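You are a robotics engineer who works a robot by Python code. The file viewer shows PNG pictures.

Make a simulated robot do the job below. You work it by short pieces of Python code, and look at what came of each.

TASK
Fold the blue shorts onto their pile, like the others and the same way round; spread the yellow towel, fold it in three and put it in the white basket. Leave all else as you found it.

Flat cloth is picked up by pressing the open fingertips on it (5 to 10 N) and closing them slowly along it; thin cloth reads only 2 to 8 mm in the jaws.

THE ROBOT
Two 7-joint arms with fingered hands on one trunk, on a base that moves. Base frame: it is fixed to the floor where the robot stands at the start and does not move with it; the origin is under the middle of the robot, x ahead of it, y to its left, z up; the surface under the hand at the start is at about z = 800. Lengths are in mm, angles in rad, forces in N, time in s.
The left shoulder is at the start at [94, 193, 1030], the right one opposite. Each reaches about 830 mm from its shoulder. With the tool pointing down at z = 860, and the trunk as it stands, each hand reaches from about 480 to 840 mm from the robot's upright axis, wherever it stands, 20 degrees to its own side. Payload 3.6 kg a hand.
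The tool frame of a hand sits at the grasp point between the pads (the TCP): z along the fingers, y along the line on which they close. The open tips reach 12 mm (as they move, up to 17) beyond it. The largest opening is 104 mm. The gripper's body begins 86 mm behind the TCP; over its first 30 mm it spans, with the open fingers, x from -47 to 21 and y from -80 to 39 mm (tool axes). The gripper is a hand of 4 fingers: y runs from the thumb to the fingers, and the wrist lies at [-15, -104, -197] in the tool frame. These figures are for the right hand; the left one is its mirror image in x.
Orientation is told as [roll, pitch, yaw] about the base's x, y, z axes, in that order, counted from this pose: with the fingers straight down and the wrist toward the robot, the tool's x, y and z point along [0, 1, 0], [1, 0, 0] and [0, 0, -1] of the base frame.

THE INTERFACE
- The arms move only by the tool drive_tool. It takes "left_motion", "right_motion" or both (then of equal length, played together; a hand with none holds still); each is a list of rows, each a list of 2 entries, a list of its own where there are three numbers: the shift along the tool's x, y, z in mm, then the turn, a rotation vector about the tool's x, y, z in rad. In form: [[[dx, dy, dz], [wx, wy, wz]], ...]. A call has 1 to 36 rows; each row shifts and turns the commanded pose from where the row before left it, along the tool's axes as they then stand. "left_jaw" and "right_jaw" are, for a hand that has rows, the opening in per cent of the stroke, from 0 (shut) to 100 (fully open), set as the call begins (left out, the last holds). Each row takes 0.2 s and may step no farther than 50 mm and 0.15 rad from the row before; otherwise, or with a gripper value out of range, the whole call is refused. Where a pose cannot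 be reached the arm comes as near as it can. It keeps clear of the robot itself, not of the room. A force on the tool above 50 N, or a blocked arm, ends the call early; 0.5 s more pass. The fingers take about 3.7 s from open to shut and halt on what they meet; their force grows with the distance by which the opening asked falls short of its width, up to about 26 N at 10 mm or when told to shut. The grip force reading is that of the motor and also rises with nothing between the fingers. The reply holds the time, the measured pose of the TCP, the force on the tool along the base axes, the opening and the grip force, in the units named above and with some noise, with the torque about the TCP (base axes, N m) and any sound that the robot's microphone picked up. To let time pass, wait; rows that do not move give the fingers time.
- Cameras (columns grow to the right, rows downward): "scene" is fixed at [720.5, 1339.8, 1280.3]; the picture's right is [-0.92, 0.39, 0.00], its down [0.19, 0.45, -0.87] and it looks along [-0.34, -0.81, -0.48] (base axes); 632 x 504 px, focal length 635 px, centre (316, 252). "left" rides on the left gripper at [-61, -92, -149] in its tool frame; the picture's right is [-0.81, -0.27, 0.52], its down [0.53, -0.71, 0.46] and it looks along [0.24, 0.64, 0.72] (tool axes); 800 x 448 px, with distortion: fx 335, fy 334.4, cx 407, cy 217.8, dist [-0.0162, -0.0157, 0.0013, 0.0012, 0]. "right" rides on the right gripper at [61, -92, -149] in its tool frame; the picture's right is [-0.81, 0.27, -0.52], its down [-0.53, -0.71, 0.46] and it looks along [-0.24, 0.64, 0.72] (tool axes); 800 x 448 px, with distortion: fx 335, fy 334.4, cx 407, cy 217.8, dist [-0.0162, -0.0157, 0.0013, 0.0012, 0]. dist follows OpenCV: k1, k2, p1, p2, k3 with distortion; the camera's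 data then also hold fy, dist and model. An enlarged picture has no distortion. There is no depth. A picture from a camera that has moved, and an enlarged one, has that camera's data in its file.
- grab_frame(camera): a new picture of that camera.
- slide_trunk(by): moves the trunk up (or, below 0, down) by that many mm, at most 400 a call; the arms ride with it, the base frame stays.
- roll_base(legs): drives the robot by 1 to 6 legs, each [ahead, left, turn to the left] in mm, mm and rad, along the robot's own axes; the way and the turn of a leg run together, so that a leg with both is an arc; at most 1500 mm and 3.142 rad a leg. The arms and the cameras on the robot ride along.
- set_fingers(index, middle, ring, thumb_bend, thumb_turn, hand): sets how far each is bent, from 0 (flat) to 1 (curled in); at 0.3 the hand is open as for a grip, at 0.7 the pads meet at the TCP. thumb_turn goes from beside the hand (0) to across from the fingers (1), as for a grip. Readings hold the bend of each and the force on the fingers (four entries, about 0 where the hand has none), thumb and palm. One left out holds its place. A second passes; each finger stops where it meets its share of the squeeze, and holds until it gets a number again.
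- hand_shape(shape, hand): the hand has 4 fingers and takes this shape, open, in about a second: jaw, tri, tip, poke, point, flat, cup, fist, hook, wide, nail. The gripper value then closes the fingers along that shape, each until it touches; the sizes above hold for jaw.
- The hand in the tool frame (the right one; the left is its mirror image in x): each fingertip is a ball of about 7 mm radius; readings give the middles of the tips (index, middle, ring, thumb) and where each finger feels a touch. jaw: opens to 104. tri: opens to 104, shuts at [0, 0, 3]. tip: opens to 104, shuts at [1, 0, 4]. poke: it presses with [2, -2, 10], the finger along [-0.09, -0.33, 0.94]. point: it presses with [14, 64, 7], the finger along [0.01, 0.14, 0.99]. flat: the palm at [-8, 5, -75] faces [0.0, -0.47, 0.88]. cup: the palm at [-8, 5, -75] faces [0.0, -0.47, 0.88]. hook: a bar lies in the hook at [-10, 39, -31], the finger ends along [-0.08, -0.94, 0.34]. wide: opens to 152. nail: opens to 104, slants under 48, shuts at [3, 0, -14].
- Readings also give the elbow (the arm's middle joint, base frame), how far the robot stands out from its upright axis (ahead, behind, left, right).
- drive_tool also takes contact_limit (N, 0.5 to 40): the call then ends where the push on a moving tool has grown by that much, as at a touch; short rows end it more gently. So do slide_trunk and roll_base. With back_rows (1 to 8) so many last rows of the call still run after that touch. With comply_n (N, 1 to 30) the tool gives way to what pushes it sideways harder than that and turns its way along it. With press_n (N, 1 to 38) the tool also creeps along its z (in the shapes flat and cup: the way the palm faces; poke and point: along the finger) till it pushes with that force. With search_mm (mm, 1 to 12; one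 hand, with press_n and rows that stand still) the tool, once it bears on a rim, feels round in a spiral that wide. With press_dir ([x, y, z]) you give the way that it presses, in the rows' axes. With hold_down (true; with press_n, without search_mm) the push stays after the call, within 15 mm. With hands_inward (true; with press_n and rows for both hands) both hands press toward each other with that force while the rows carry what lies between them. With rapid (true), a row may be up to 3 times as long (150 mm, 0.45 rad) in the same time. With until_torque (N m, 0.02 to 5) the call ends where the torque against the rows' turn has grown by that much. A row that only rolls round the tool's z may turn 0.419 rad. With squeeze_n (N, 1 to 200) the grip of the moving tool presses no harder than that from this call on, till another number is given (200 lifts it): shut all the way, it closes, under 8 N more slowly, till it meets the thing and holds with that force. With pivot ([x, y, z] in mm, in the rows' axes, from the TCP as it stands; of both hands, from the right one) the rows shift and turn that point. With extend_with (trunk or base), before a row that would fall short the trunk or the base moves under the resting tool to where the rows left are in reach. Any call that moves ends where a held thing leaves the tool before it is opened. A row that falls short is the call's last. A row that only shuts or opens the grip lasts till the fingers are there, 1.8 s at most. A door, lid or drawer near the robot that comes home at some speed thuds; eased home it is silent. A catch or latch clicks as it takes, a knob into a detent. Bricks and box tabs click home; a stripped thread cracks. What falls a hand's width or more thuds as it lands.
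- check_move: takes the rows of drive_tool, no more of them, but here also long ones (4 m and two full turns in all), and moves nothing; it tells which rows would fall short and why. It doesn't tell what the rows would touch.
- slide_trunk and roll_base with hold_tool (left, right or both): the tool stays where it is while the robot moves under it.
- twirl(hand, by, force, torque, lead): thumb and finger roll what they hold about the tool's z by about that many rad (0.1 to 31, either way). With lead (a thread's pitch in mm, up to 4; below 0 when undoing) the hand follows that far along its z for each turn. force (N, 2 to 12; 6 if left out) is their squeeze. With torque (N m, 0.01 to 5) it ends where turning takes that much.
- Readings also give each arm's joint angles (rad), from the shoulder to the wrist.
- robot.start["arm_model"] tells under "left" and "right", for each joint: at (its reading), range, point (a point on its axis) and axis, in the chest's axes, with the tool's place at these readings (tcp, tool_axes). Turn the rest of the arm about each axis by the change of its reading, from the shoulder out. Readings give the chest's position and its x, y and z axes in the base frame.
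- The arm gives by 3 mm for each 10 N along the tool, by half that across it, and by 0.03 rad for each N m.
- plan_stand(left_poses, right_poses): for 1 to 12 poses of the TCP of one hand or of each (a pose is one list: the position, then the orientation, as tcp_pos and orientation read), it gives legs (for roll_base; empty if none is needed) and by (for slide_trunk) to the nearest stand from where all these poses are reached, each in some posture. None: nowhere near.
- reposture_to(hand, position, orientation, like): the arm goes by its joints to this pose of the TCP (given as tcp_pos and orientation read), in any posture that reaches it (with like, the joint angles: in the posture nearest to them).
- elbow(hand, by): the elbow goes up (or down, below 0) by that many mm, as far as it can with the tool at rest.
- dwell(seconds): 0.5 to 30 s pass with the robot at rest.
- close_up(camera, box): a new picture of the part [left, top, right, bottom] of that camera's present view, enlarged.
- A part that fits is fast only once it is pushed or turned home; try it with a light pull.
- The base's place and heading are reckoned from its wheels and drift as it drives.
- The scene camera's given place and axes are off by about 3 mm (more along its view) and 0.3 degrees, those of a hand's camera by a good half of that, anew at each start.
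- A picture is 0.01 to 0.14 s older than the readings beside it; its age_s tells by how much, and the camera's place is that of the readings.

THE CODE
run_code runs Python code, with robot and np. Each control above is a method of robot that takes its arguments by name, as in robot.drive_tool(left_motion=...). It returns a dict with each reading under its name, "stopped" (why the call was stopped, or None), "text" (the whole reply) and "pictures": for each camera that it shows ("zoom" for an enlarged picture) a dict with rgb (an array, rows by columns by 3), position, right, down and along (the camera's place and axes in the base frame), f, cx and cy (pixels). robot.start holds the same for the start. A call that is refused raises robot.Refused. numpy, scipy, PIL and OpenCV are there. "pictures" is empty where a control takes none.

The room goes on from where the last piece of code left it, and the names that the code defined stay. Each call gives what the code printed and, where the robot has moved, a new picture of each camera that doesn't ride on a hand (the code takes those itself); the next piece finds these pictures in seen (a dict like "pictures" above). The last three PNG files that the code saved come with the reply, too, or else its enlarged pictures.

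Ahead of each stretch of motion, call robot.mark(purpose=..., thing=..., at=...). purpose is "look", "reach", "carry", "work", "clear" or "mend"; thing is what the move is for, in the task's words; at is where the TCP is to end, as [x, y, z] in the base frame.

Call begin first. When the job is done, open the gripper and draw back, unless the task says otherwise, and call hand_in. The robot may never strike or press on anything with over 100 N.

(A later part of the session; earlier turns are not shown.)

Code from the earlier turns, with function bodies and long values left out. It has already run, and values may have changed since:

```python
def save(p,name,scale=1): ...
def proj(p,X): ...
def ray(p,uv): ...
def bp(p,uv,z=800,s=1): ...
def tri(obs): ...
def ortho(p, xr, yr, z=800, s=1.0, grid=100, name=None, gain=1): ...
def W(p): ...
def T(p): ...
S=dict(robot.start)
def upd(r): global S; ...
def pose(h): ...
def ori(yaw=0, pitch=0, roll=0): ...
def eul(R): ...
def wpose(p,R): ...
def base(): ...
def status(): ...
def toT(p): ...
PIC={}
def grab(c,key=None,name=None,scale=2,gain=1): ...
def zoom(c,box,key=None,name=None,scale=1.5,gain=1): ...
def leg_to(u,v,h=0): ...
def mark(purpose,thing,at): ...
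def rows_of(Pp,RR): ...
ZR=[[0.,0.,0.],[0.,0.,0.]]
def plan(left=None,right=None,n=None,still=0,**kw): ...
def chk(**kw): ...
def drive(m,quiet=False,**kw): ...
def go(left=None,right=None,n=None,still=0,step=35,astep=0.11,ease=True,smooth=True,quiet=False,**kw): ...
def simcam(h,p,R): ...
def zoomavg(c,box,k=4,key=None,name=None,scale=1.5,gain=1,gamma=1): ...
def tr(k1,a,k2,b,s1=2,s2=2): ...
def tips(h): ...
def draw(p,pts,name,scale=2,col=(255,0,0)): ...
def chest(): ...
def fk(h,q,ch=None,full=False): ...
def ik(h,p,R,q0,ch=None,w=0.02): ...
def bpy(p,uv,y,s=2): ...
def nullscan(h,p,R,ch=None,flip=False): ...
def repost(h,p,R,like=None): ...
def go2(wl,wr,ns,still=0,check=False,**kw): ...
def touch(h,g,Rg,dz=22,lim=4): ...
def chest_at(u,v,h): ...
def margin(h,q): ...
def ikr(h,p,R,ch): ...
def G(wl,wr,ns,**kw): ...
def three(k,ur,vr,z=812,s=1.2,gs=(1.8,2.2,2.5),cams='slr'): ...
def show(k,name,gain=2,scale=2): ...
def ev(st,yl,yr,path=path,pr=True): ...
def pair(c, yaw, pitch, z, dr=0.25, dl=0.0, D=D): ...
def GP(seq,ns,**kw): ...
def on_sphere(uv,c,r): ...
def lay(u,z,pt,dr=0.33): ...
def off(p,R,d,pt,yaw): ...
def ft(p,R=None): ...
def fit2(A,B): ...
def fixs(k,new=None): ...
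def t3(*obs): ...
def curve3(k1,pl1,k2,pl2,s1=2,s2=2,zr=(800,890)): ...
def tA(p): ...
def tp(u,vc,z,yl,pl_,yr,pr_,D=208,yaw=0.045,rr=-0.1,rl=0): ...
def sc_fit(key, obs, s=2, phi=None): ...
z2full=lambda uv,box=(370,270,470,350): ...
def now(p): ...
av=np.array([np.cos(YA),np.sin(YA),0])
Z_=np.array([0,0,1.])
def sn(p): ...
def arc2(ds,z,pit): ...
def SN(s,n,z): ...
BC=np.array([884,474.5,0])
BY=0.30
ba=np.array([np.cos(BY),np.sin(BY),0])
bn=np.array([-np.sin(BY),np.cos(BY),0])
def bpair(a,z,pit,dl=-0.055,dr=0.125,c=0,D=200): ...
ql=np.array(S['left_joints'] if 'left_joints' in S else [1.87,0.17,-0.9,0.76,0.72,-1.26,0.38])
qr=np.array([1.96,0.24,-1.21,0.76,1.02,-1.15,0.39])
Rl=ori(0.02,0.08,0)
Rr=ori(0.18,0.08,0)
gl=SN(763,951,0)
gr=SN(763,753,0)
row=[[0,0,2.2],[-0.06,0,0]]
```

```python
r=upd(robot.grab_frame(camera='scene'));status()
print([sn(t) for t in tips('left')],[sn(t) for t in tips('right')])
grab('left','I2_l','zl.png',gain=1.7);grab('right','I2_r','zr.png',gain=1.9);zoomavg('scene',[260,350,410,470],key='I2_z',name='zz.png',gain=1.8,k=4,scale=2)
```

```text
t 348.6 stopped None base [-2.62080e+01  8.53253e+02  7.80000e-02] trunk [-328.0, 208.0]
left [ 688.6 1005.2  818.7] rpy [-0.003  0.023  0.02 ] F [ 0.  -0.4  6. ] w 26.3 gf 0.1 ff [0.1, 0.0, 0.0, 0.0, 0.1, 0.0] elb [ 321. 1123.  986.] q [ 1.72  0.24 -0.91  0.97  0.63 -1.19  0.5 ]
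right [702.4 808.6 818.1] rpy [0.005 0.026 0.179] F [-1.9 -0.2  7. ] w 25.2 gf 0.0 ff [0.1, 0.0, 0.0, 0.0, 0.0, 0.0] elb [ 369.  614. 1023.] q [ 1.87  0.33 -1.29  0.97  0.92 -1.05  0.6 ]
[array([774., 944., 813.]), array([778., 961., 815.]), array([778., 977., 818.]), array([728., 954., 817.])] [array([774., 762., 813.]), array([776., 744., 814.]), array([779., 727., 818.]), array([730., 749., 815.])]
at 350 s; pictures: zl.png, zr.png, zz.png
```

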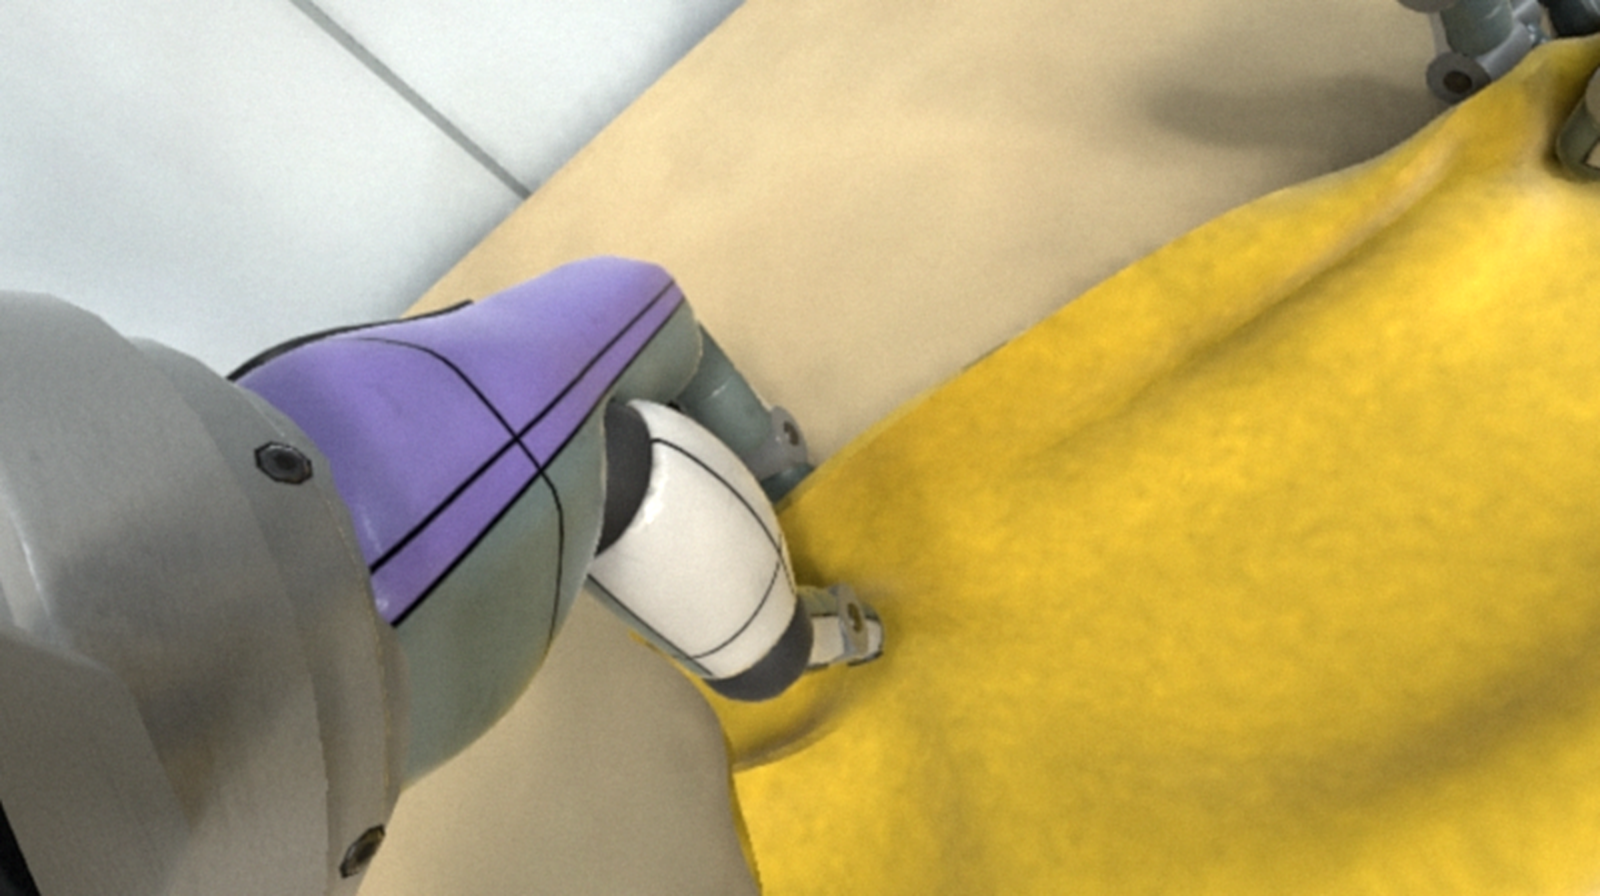

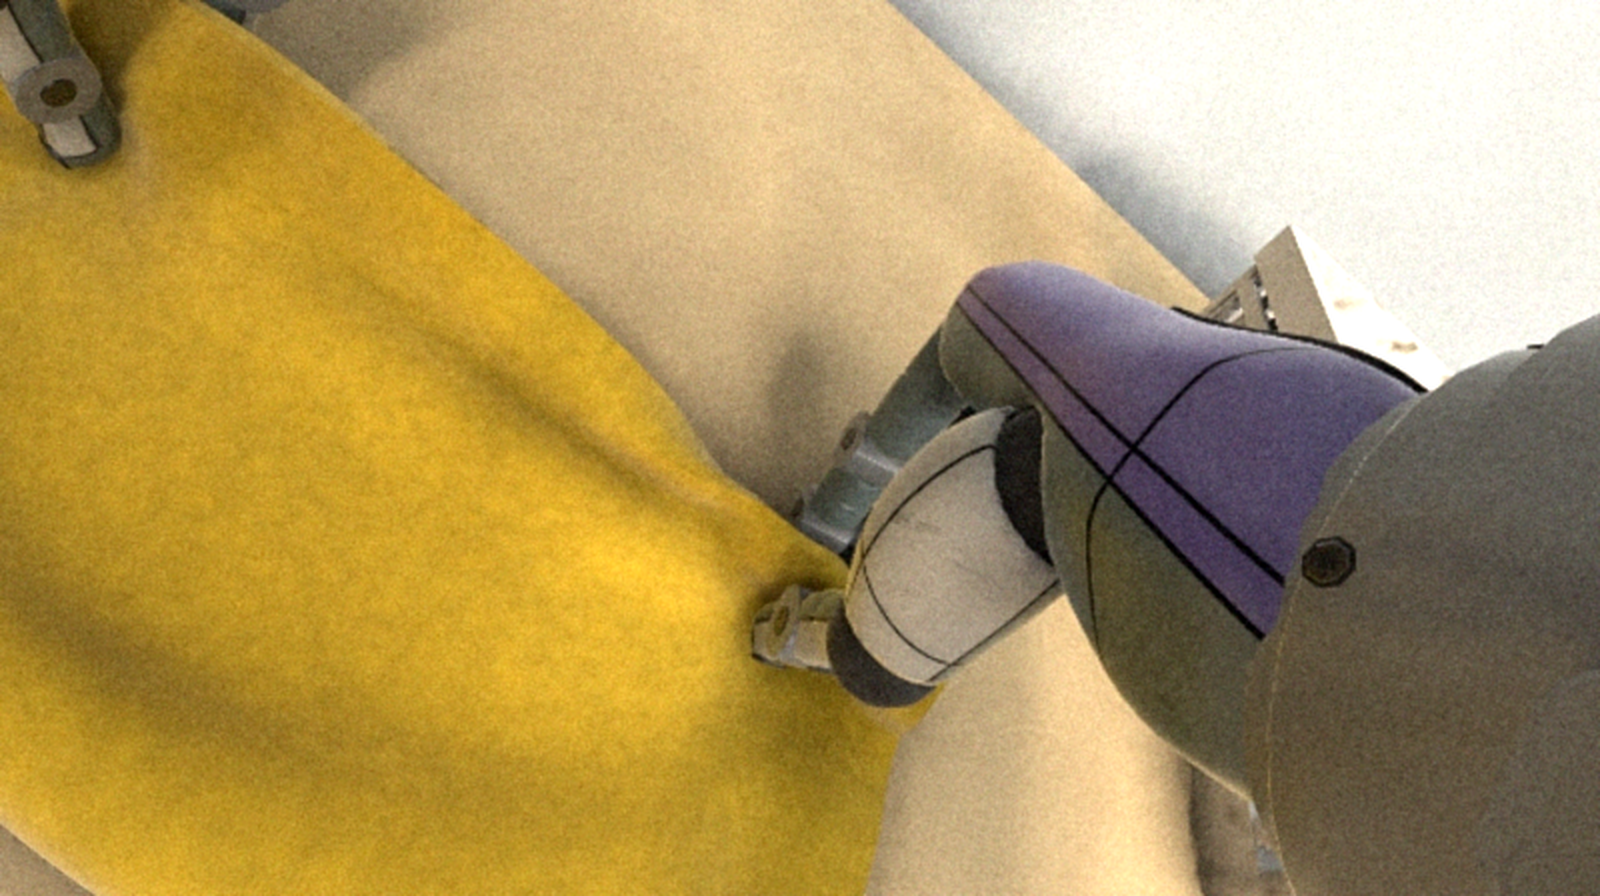

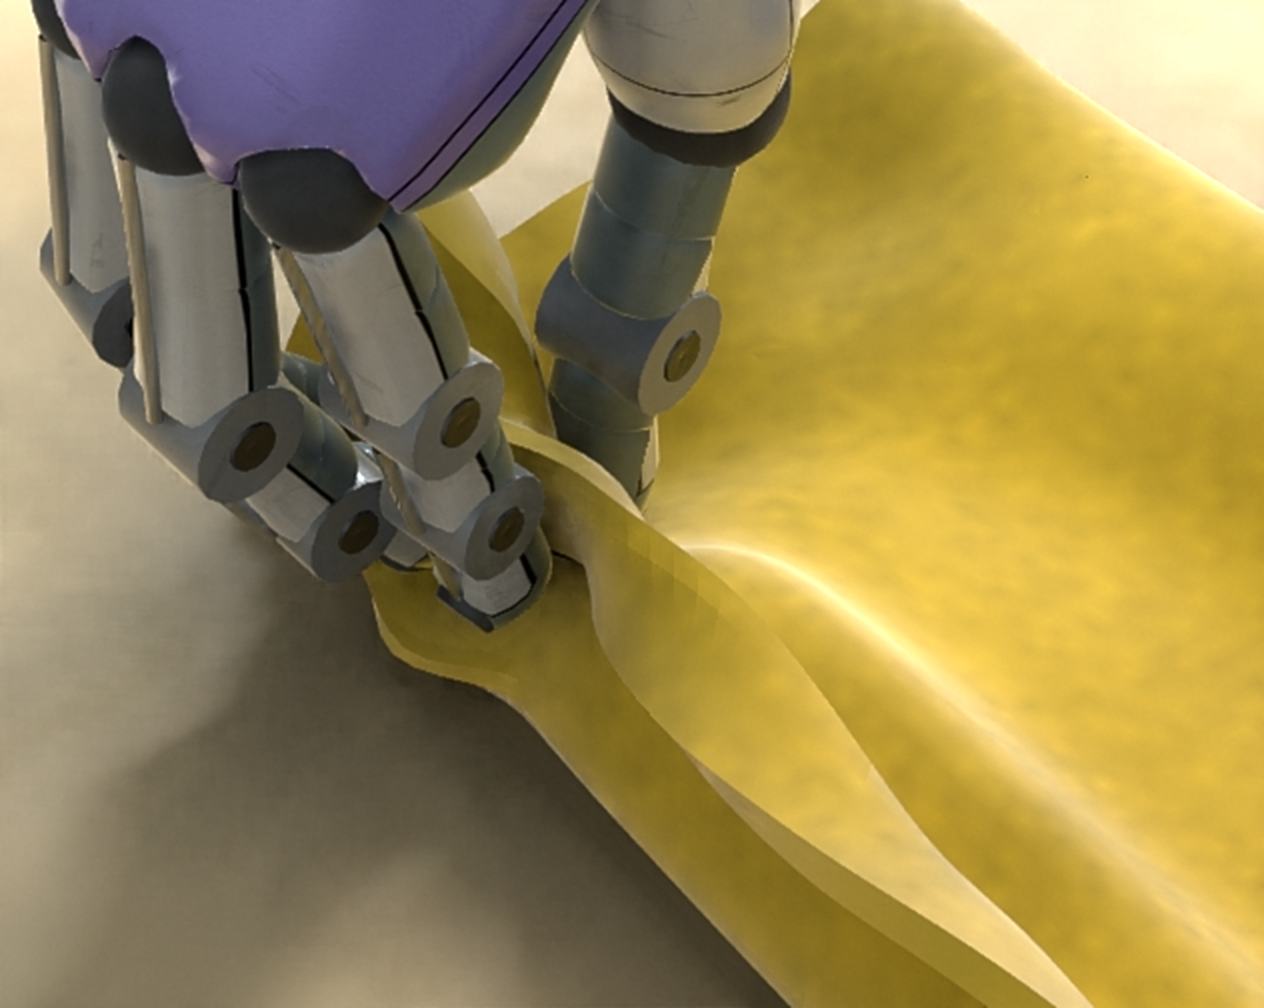

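```python
upd(robot.dwell(seconds=0.5));status()
print([sn(t) for t in tips('left')],[sn(t) for t in tips('right')])
grab('left','I2_l','zl.png',gain=1.7);zoomavg('scene',[260,350,410,470],key='I2_z',name='zz.png',gain=1.8,k=2,scale=2)
```

```text
t 351.0 stopped None base [-2.62080e+01  8.53253e+02  7.80000e-02] trunk [-328.0, 208.0]
left [ 688.  1005.1  819.2] rpy [-0.004  0.019  0.019] F [-1.5 -1.2  7.4] w 0.0 gf 25.5 ff [0.0, 0.0, 0.0, 0.1, 0.0, 0.0] elb [ 321. 1124.  985.] q [ 1.72  0.25 -0.91  0.98  0.63 -1.19  0.51]
right [703.2 809.4 819.2] rpy [0.003 0.019 0.181] F [-2.  1.  8.] w 0.0 gf 25.9 ff [0.0, 0.0, 0.1, 0.0, 0.1, 0.0] elb [ 369.  614. 1023.] q [ 1.87  0.33 -1.29  0.98  0.92 -1.04  0.6 ]
[array([761., 945., 817.]), array([761., 962., 815.]), array([763., 978., 820.]), array([740., 952., 817.])] [array([760., 759., 817.]), array([762., 745., 815.]), array([765., 727., 818.]), array([741., 753., 816.])]
at 351 s; pictures: scene, zl.png, zz.png
```

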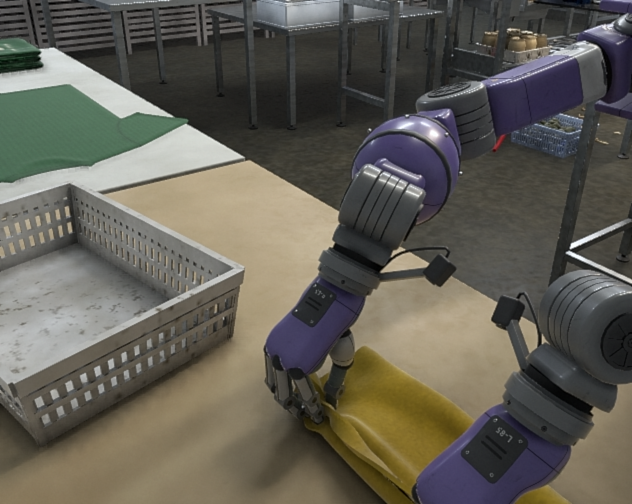

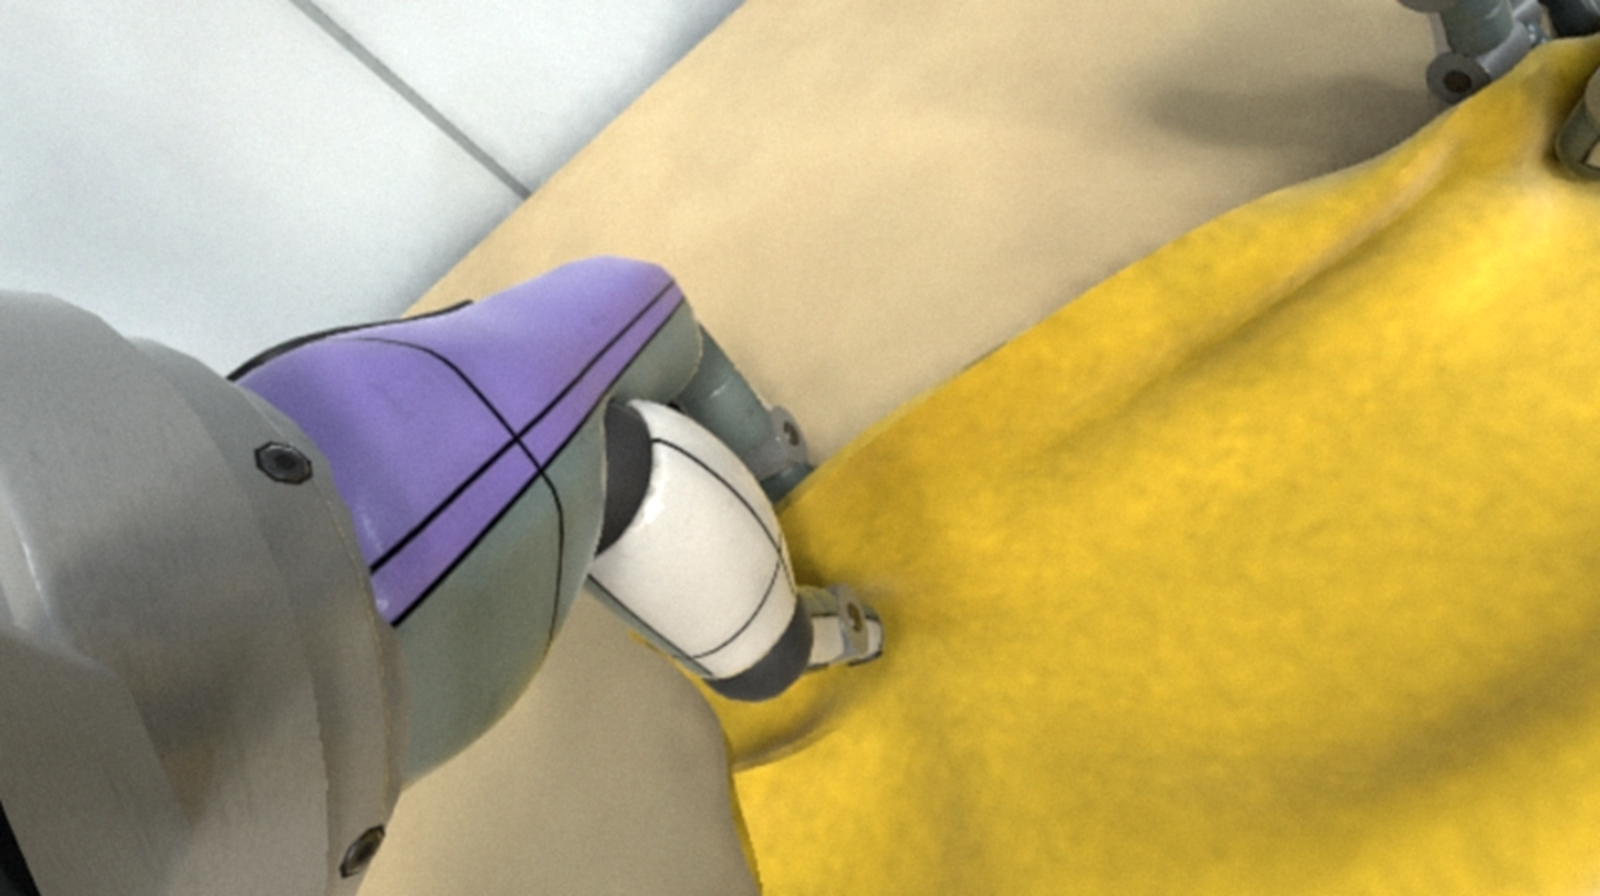

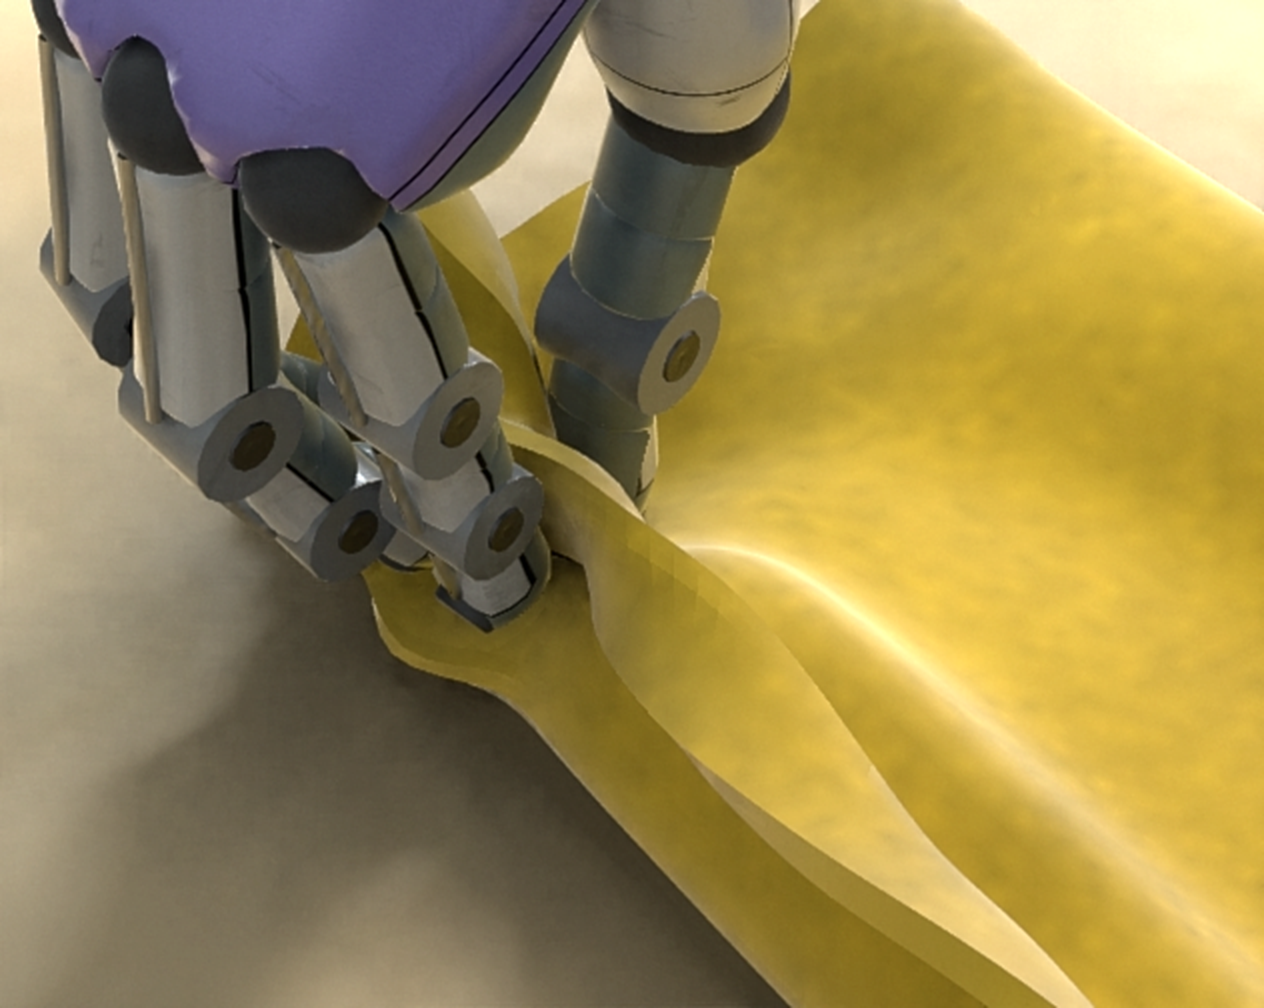

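```python
pl0,Rl0=pose('left');pr0,Rr0=pose('right')
mark('carry','yellow towel',bpair(40,835,0)[1][0])
d=-8*av+35*Z_
G([(pl0+d,ori(0.02,-0.03,0))],[(pr0+d,ori(0.18,-0.03,0))],[4])
print([sn(t) for t in tips('left')],[sn(t) for t in tips('right')])
grab('left','J2_l','zl.png',gain=1.7);grab('right','J2_r','zr.png',gain=1.9);zoomavg('scene',[250,330,470,504],key='J2_z',name='zz.png',gain=1.8,k=2,scale=2)
```

```text
t 352.5 stopped None base [-2.62300e+01  8.53156e+02  7.80000e-02] trunk [-328.0, 208.0]
left [ 681.5 1005.7  849.4] rpy [ 0.003 -0.028  0.019] F [ 0.4 -1.9 -0.4] w 0.0 gf 26.2 ff [0.1, 0.0, 0.0, 0.1, 0.0, 0.0] elb [ 316. 1141.  985.] q [ 1.71  0.3  -0.9   1.14  0.6  -1.26  0.56]
right [696.6 808.  849.1] rpy [-0.    -0.028  0.179] F [-0.4  1.5  0. ] w 0.0 gf 26.2 ff [0.0, 0.1, 0.0, 0.1, 0.0, 0.1] elb [ 366.  592. 1030.] q [ 1.89  0.4  -1.27  1.14  0.87 -1.1   0.68]
[array([754., 945., 847.]), array([755., 963., 846.]), array([757., 979., 850.]), array([736., 953., 846.])] [array([753., 760., 846.]), array([755., 744., 845.]), array([758., 726., 848.]), array([735., 752., 846.])]
at 353 s; pictures: scene, zl.png, zr.png, zz.png
```

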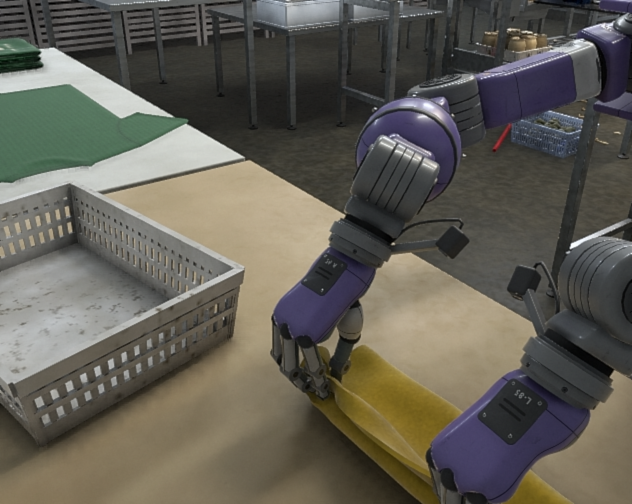

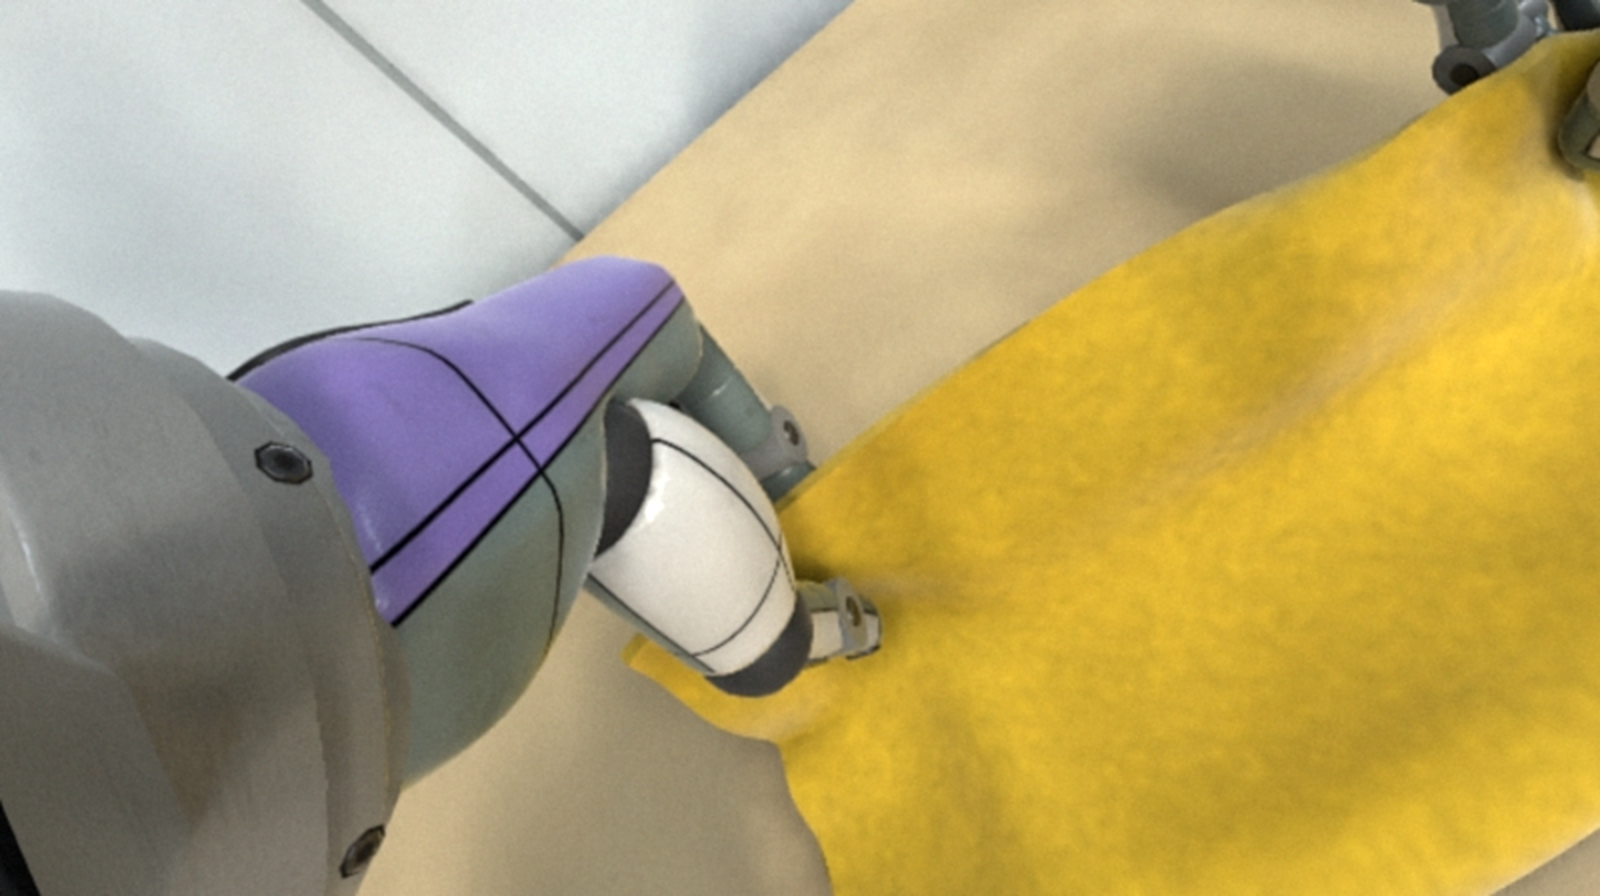

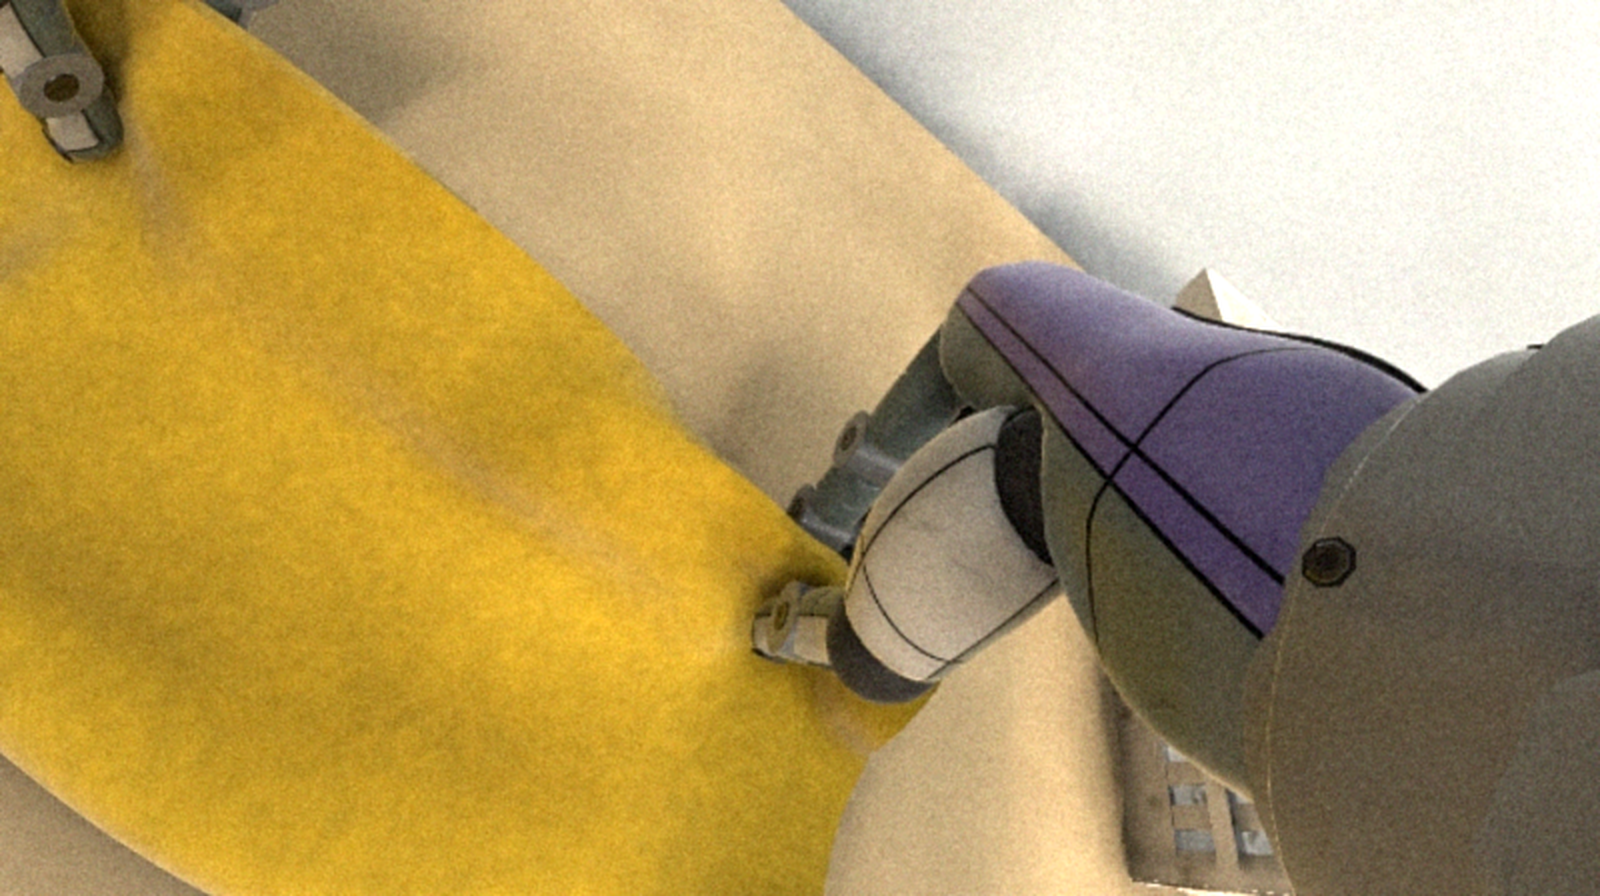

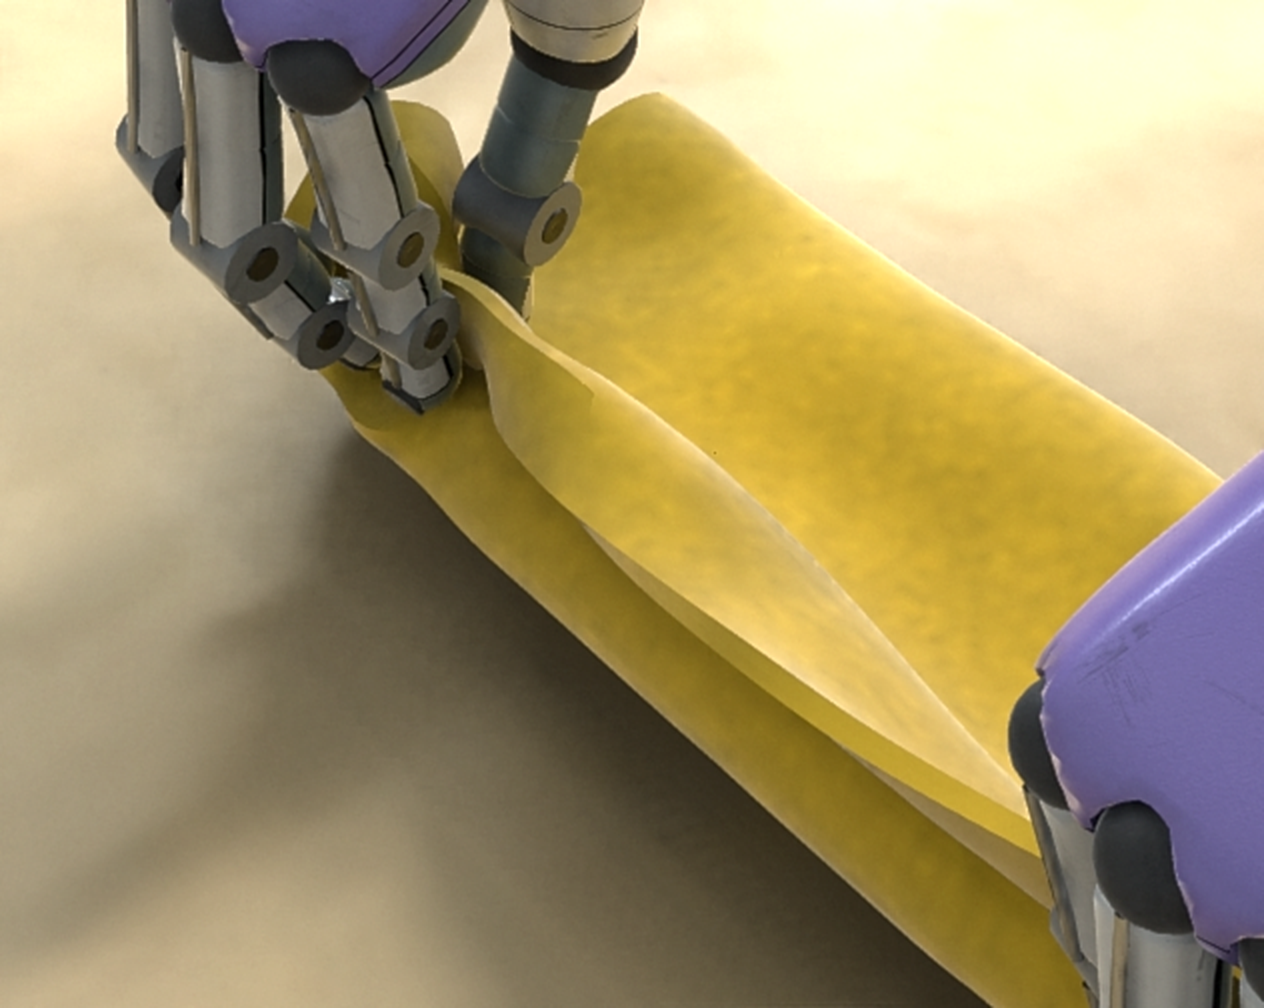

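```python
def hp(s,z,pit): return (SN(s,951.5,z),ori(0.02,pit,0)),(SN(s,753.5,z),ori(0.18,pit,0))
GP([hp(725,895,-0.1),hp(690,950,-0.2)],[3,3])
grab('left','K2_l','zl.png',gain=1.7);grab('right','K2_r','zr.png',gain=1.9);grab('scene','K2_s','zs.png',gain=1.6);fixs('K2_s')
```

```text
t 354.2 stopped None base [-2.62080e+01  8.53253e+02  7.80000e-02] trunk [-328.0, 208.0]
left [ 616.8 1000.5  949.3] rpy [-0.002 -0.197  0.02 ] F [ 0.5 -1.3 -0.5] w 0.0 gf 25.3 ff [0.0, 0.0, 0.0, 0.0, 0.1, 0.0] elb [ 294. 1195.  990.] q [ 1.7   0.48 -0.84  1.7   0.56 -1.5   0.76]
right [631.3 803.1 950.2] rpy [-0.002 -0.201  0.176] F [-0.3  0.9 -0.3] w 0.0 gf 26.2 ff [0.1, 0.0, 0.1, 0.0, 0.0, 0.0] elb [ 346.  525. 1056.] q [ 1.96  0.63 -1.23  1.71  0.77 -1.3   0.95]
at 356 s; pictures: scene, zl.png, zr.png, zs.png
```

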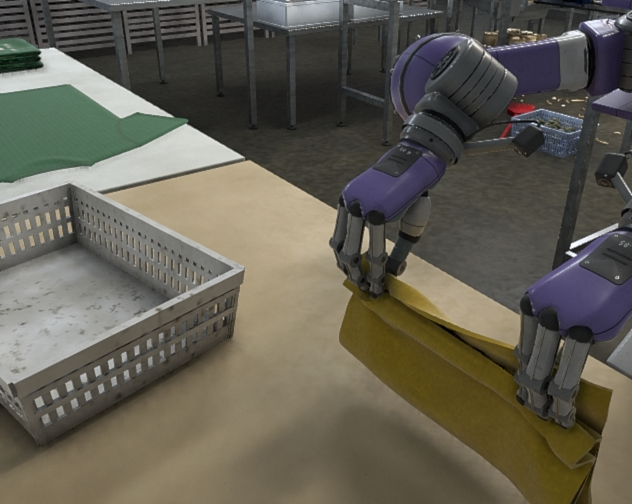

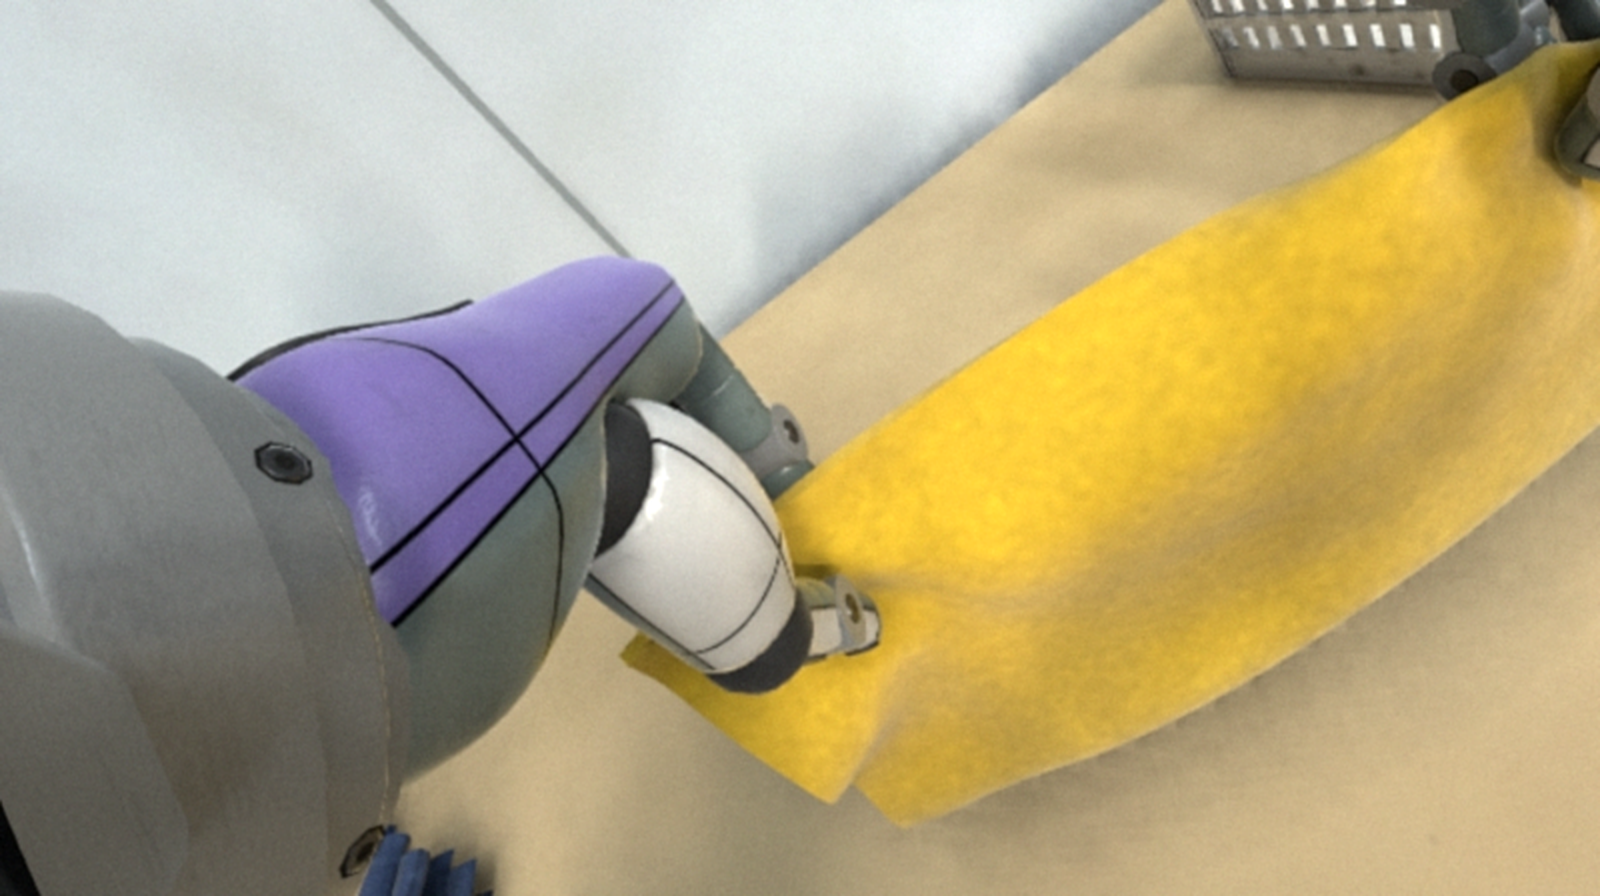

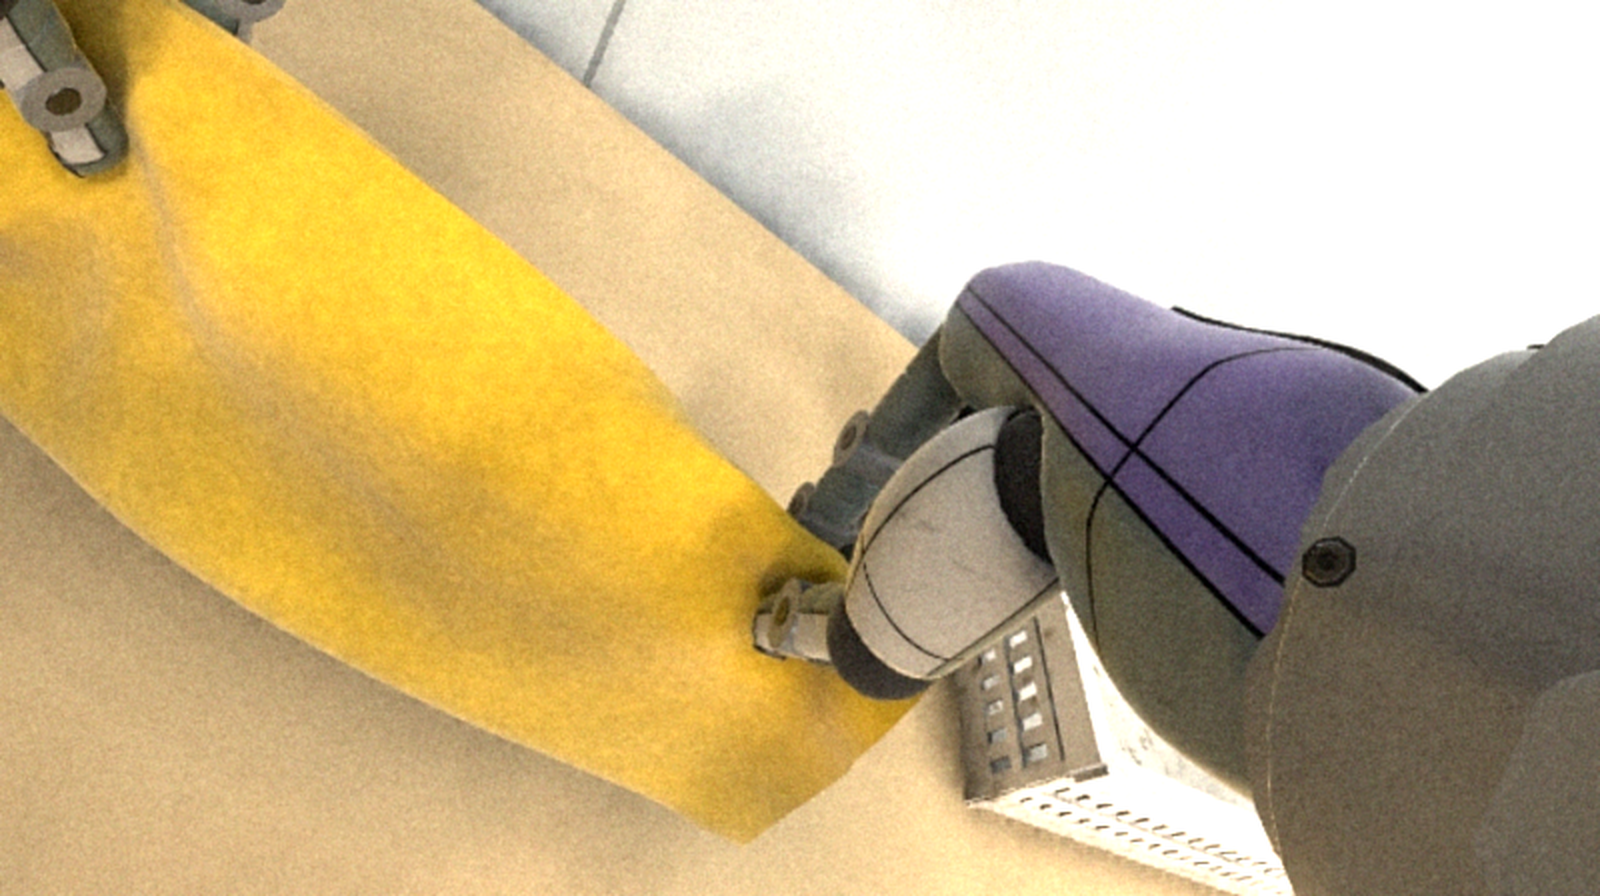

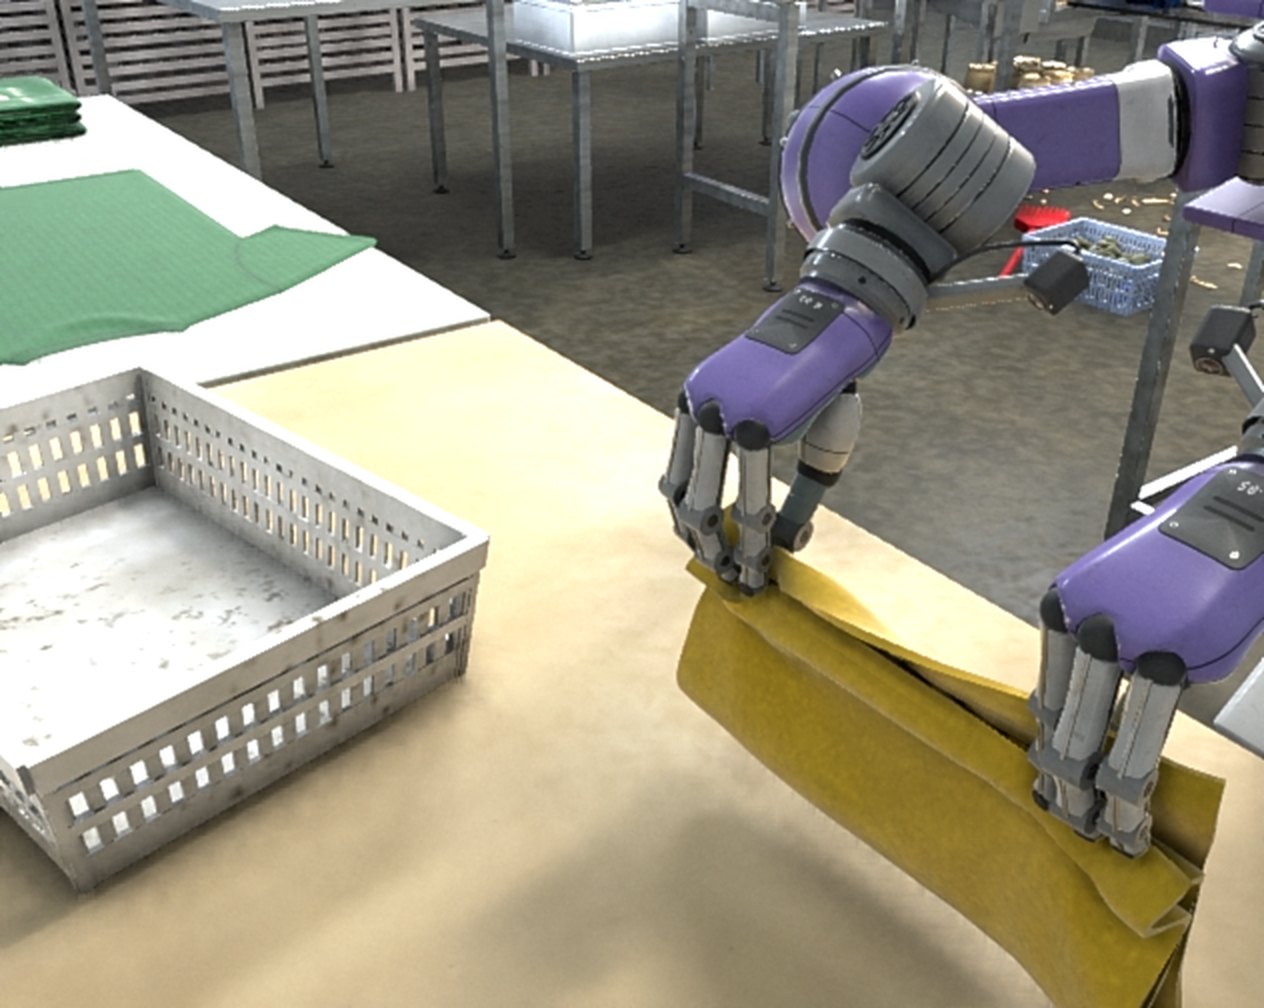

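```python
x=t3(('K2_s',(680,682),2),('K2_r',(745,842),2));print(x)
zoomavg('scene',[320,230,632,504],key='K2_z',name='zz.png',gain=2.0,k=3,scale=2)
# basket near-left rim corner and foot
print('rim NL',t3(('K2_s',(487,535),2),('K2_r',(1108,770),2)))
print('foot NL',bp(PIC['K2_r'],(966,800),802,2),bp(PIC['K2_s'],(466,675),802,2))
print('foot FL',bp(PIC['K2_l'],(1226,80),802,2),bp(PIC['K2_s'],(82,893),802,2))
for nm,q in [('NL',(487,535)),('FL',(22,768)),('NR',(141,367))]: print(nm,bp(PIC['K2_s'],q,897,2))
```

```text
([621.0, 734.0, 830.0], [5.9, 5.9])
rim NL ([694.0, 628.0, 903.0], [0.1, 0.1])
foot NL [715.54816284 618.24434612 802.        ] [710.78809349 619.28194308 802.        ]
foot FL [953.90579111 696.55496099 802.        ] [951.59104885 685.16982221 802.        ]
NL [690.24588788 618.76415849 897.        ]
FL [961.01063485 698.68200334 897.        ]
NR [807.65942533 246.22921504 897.        ]
at 358 s; pictures: zz.png
```

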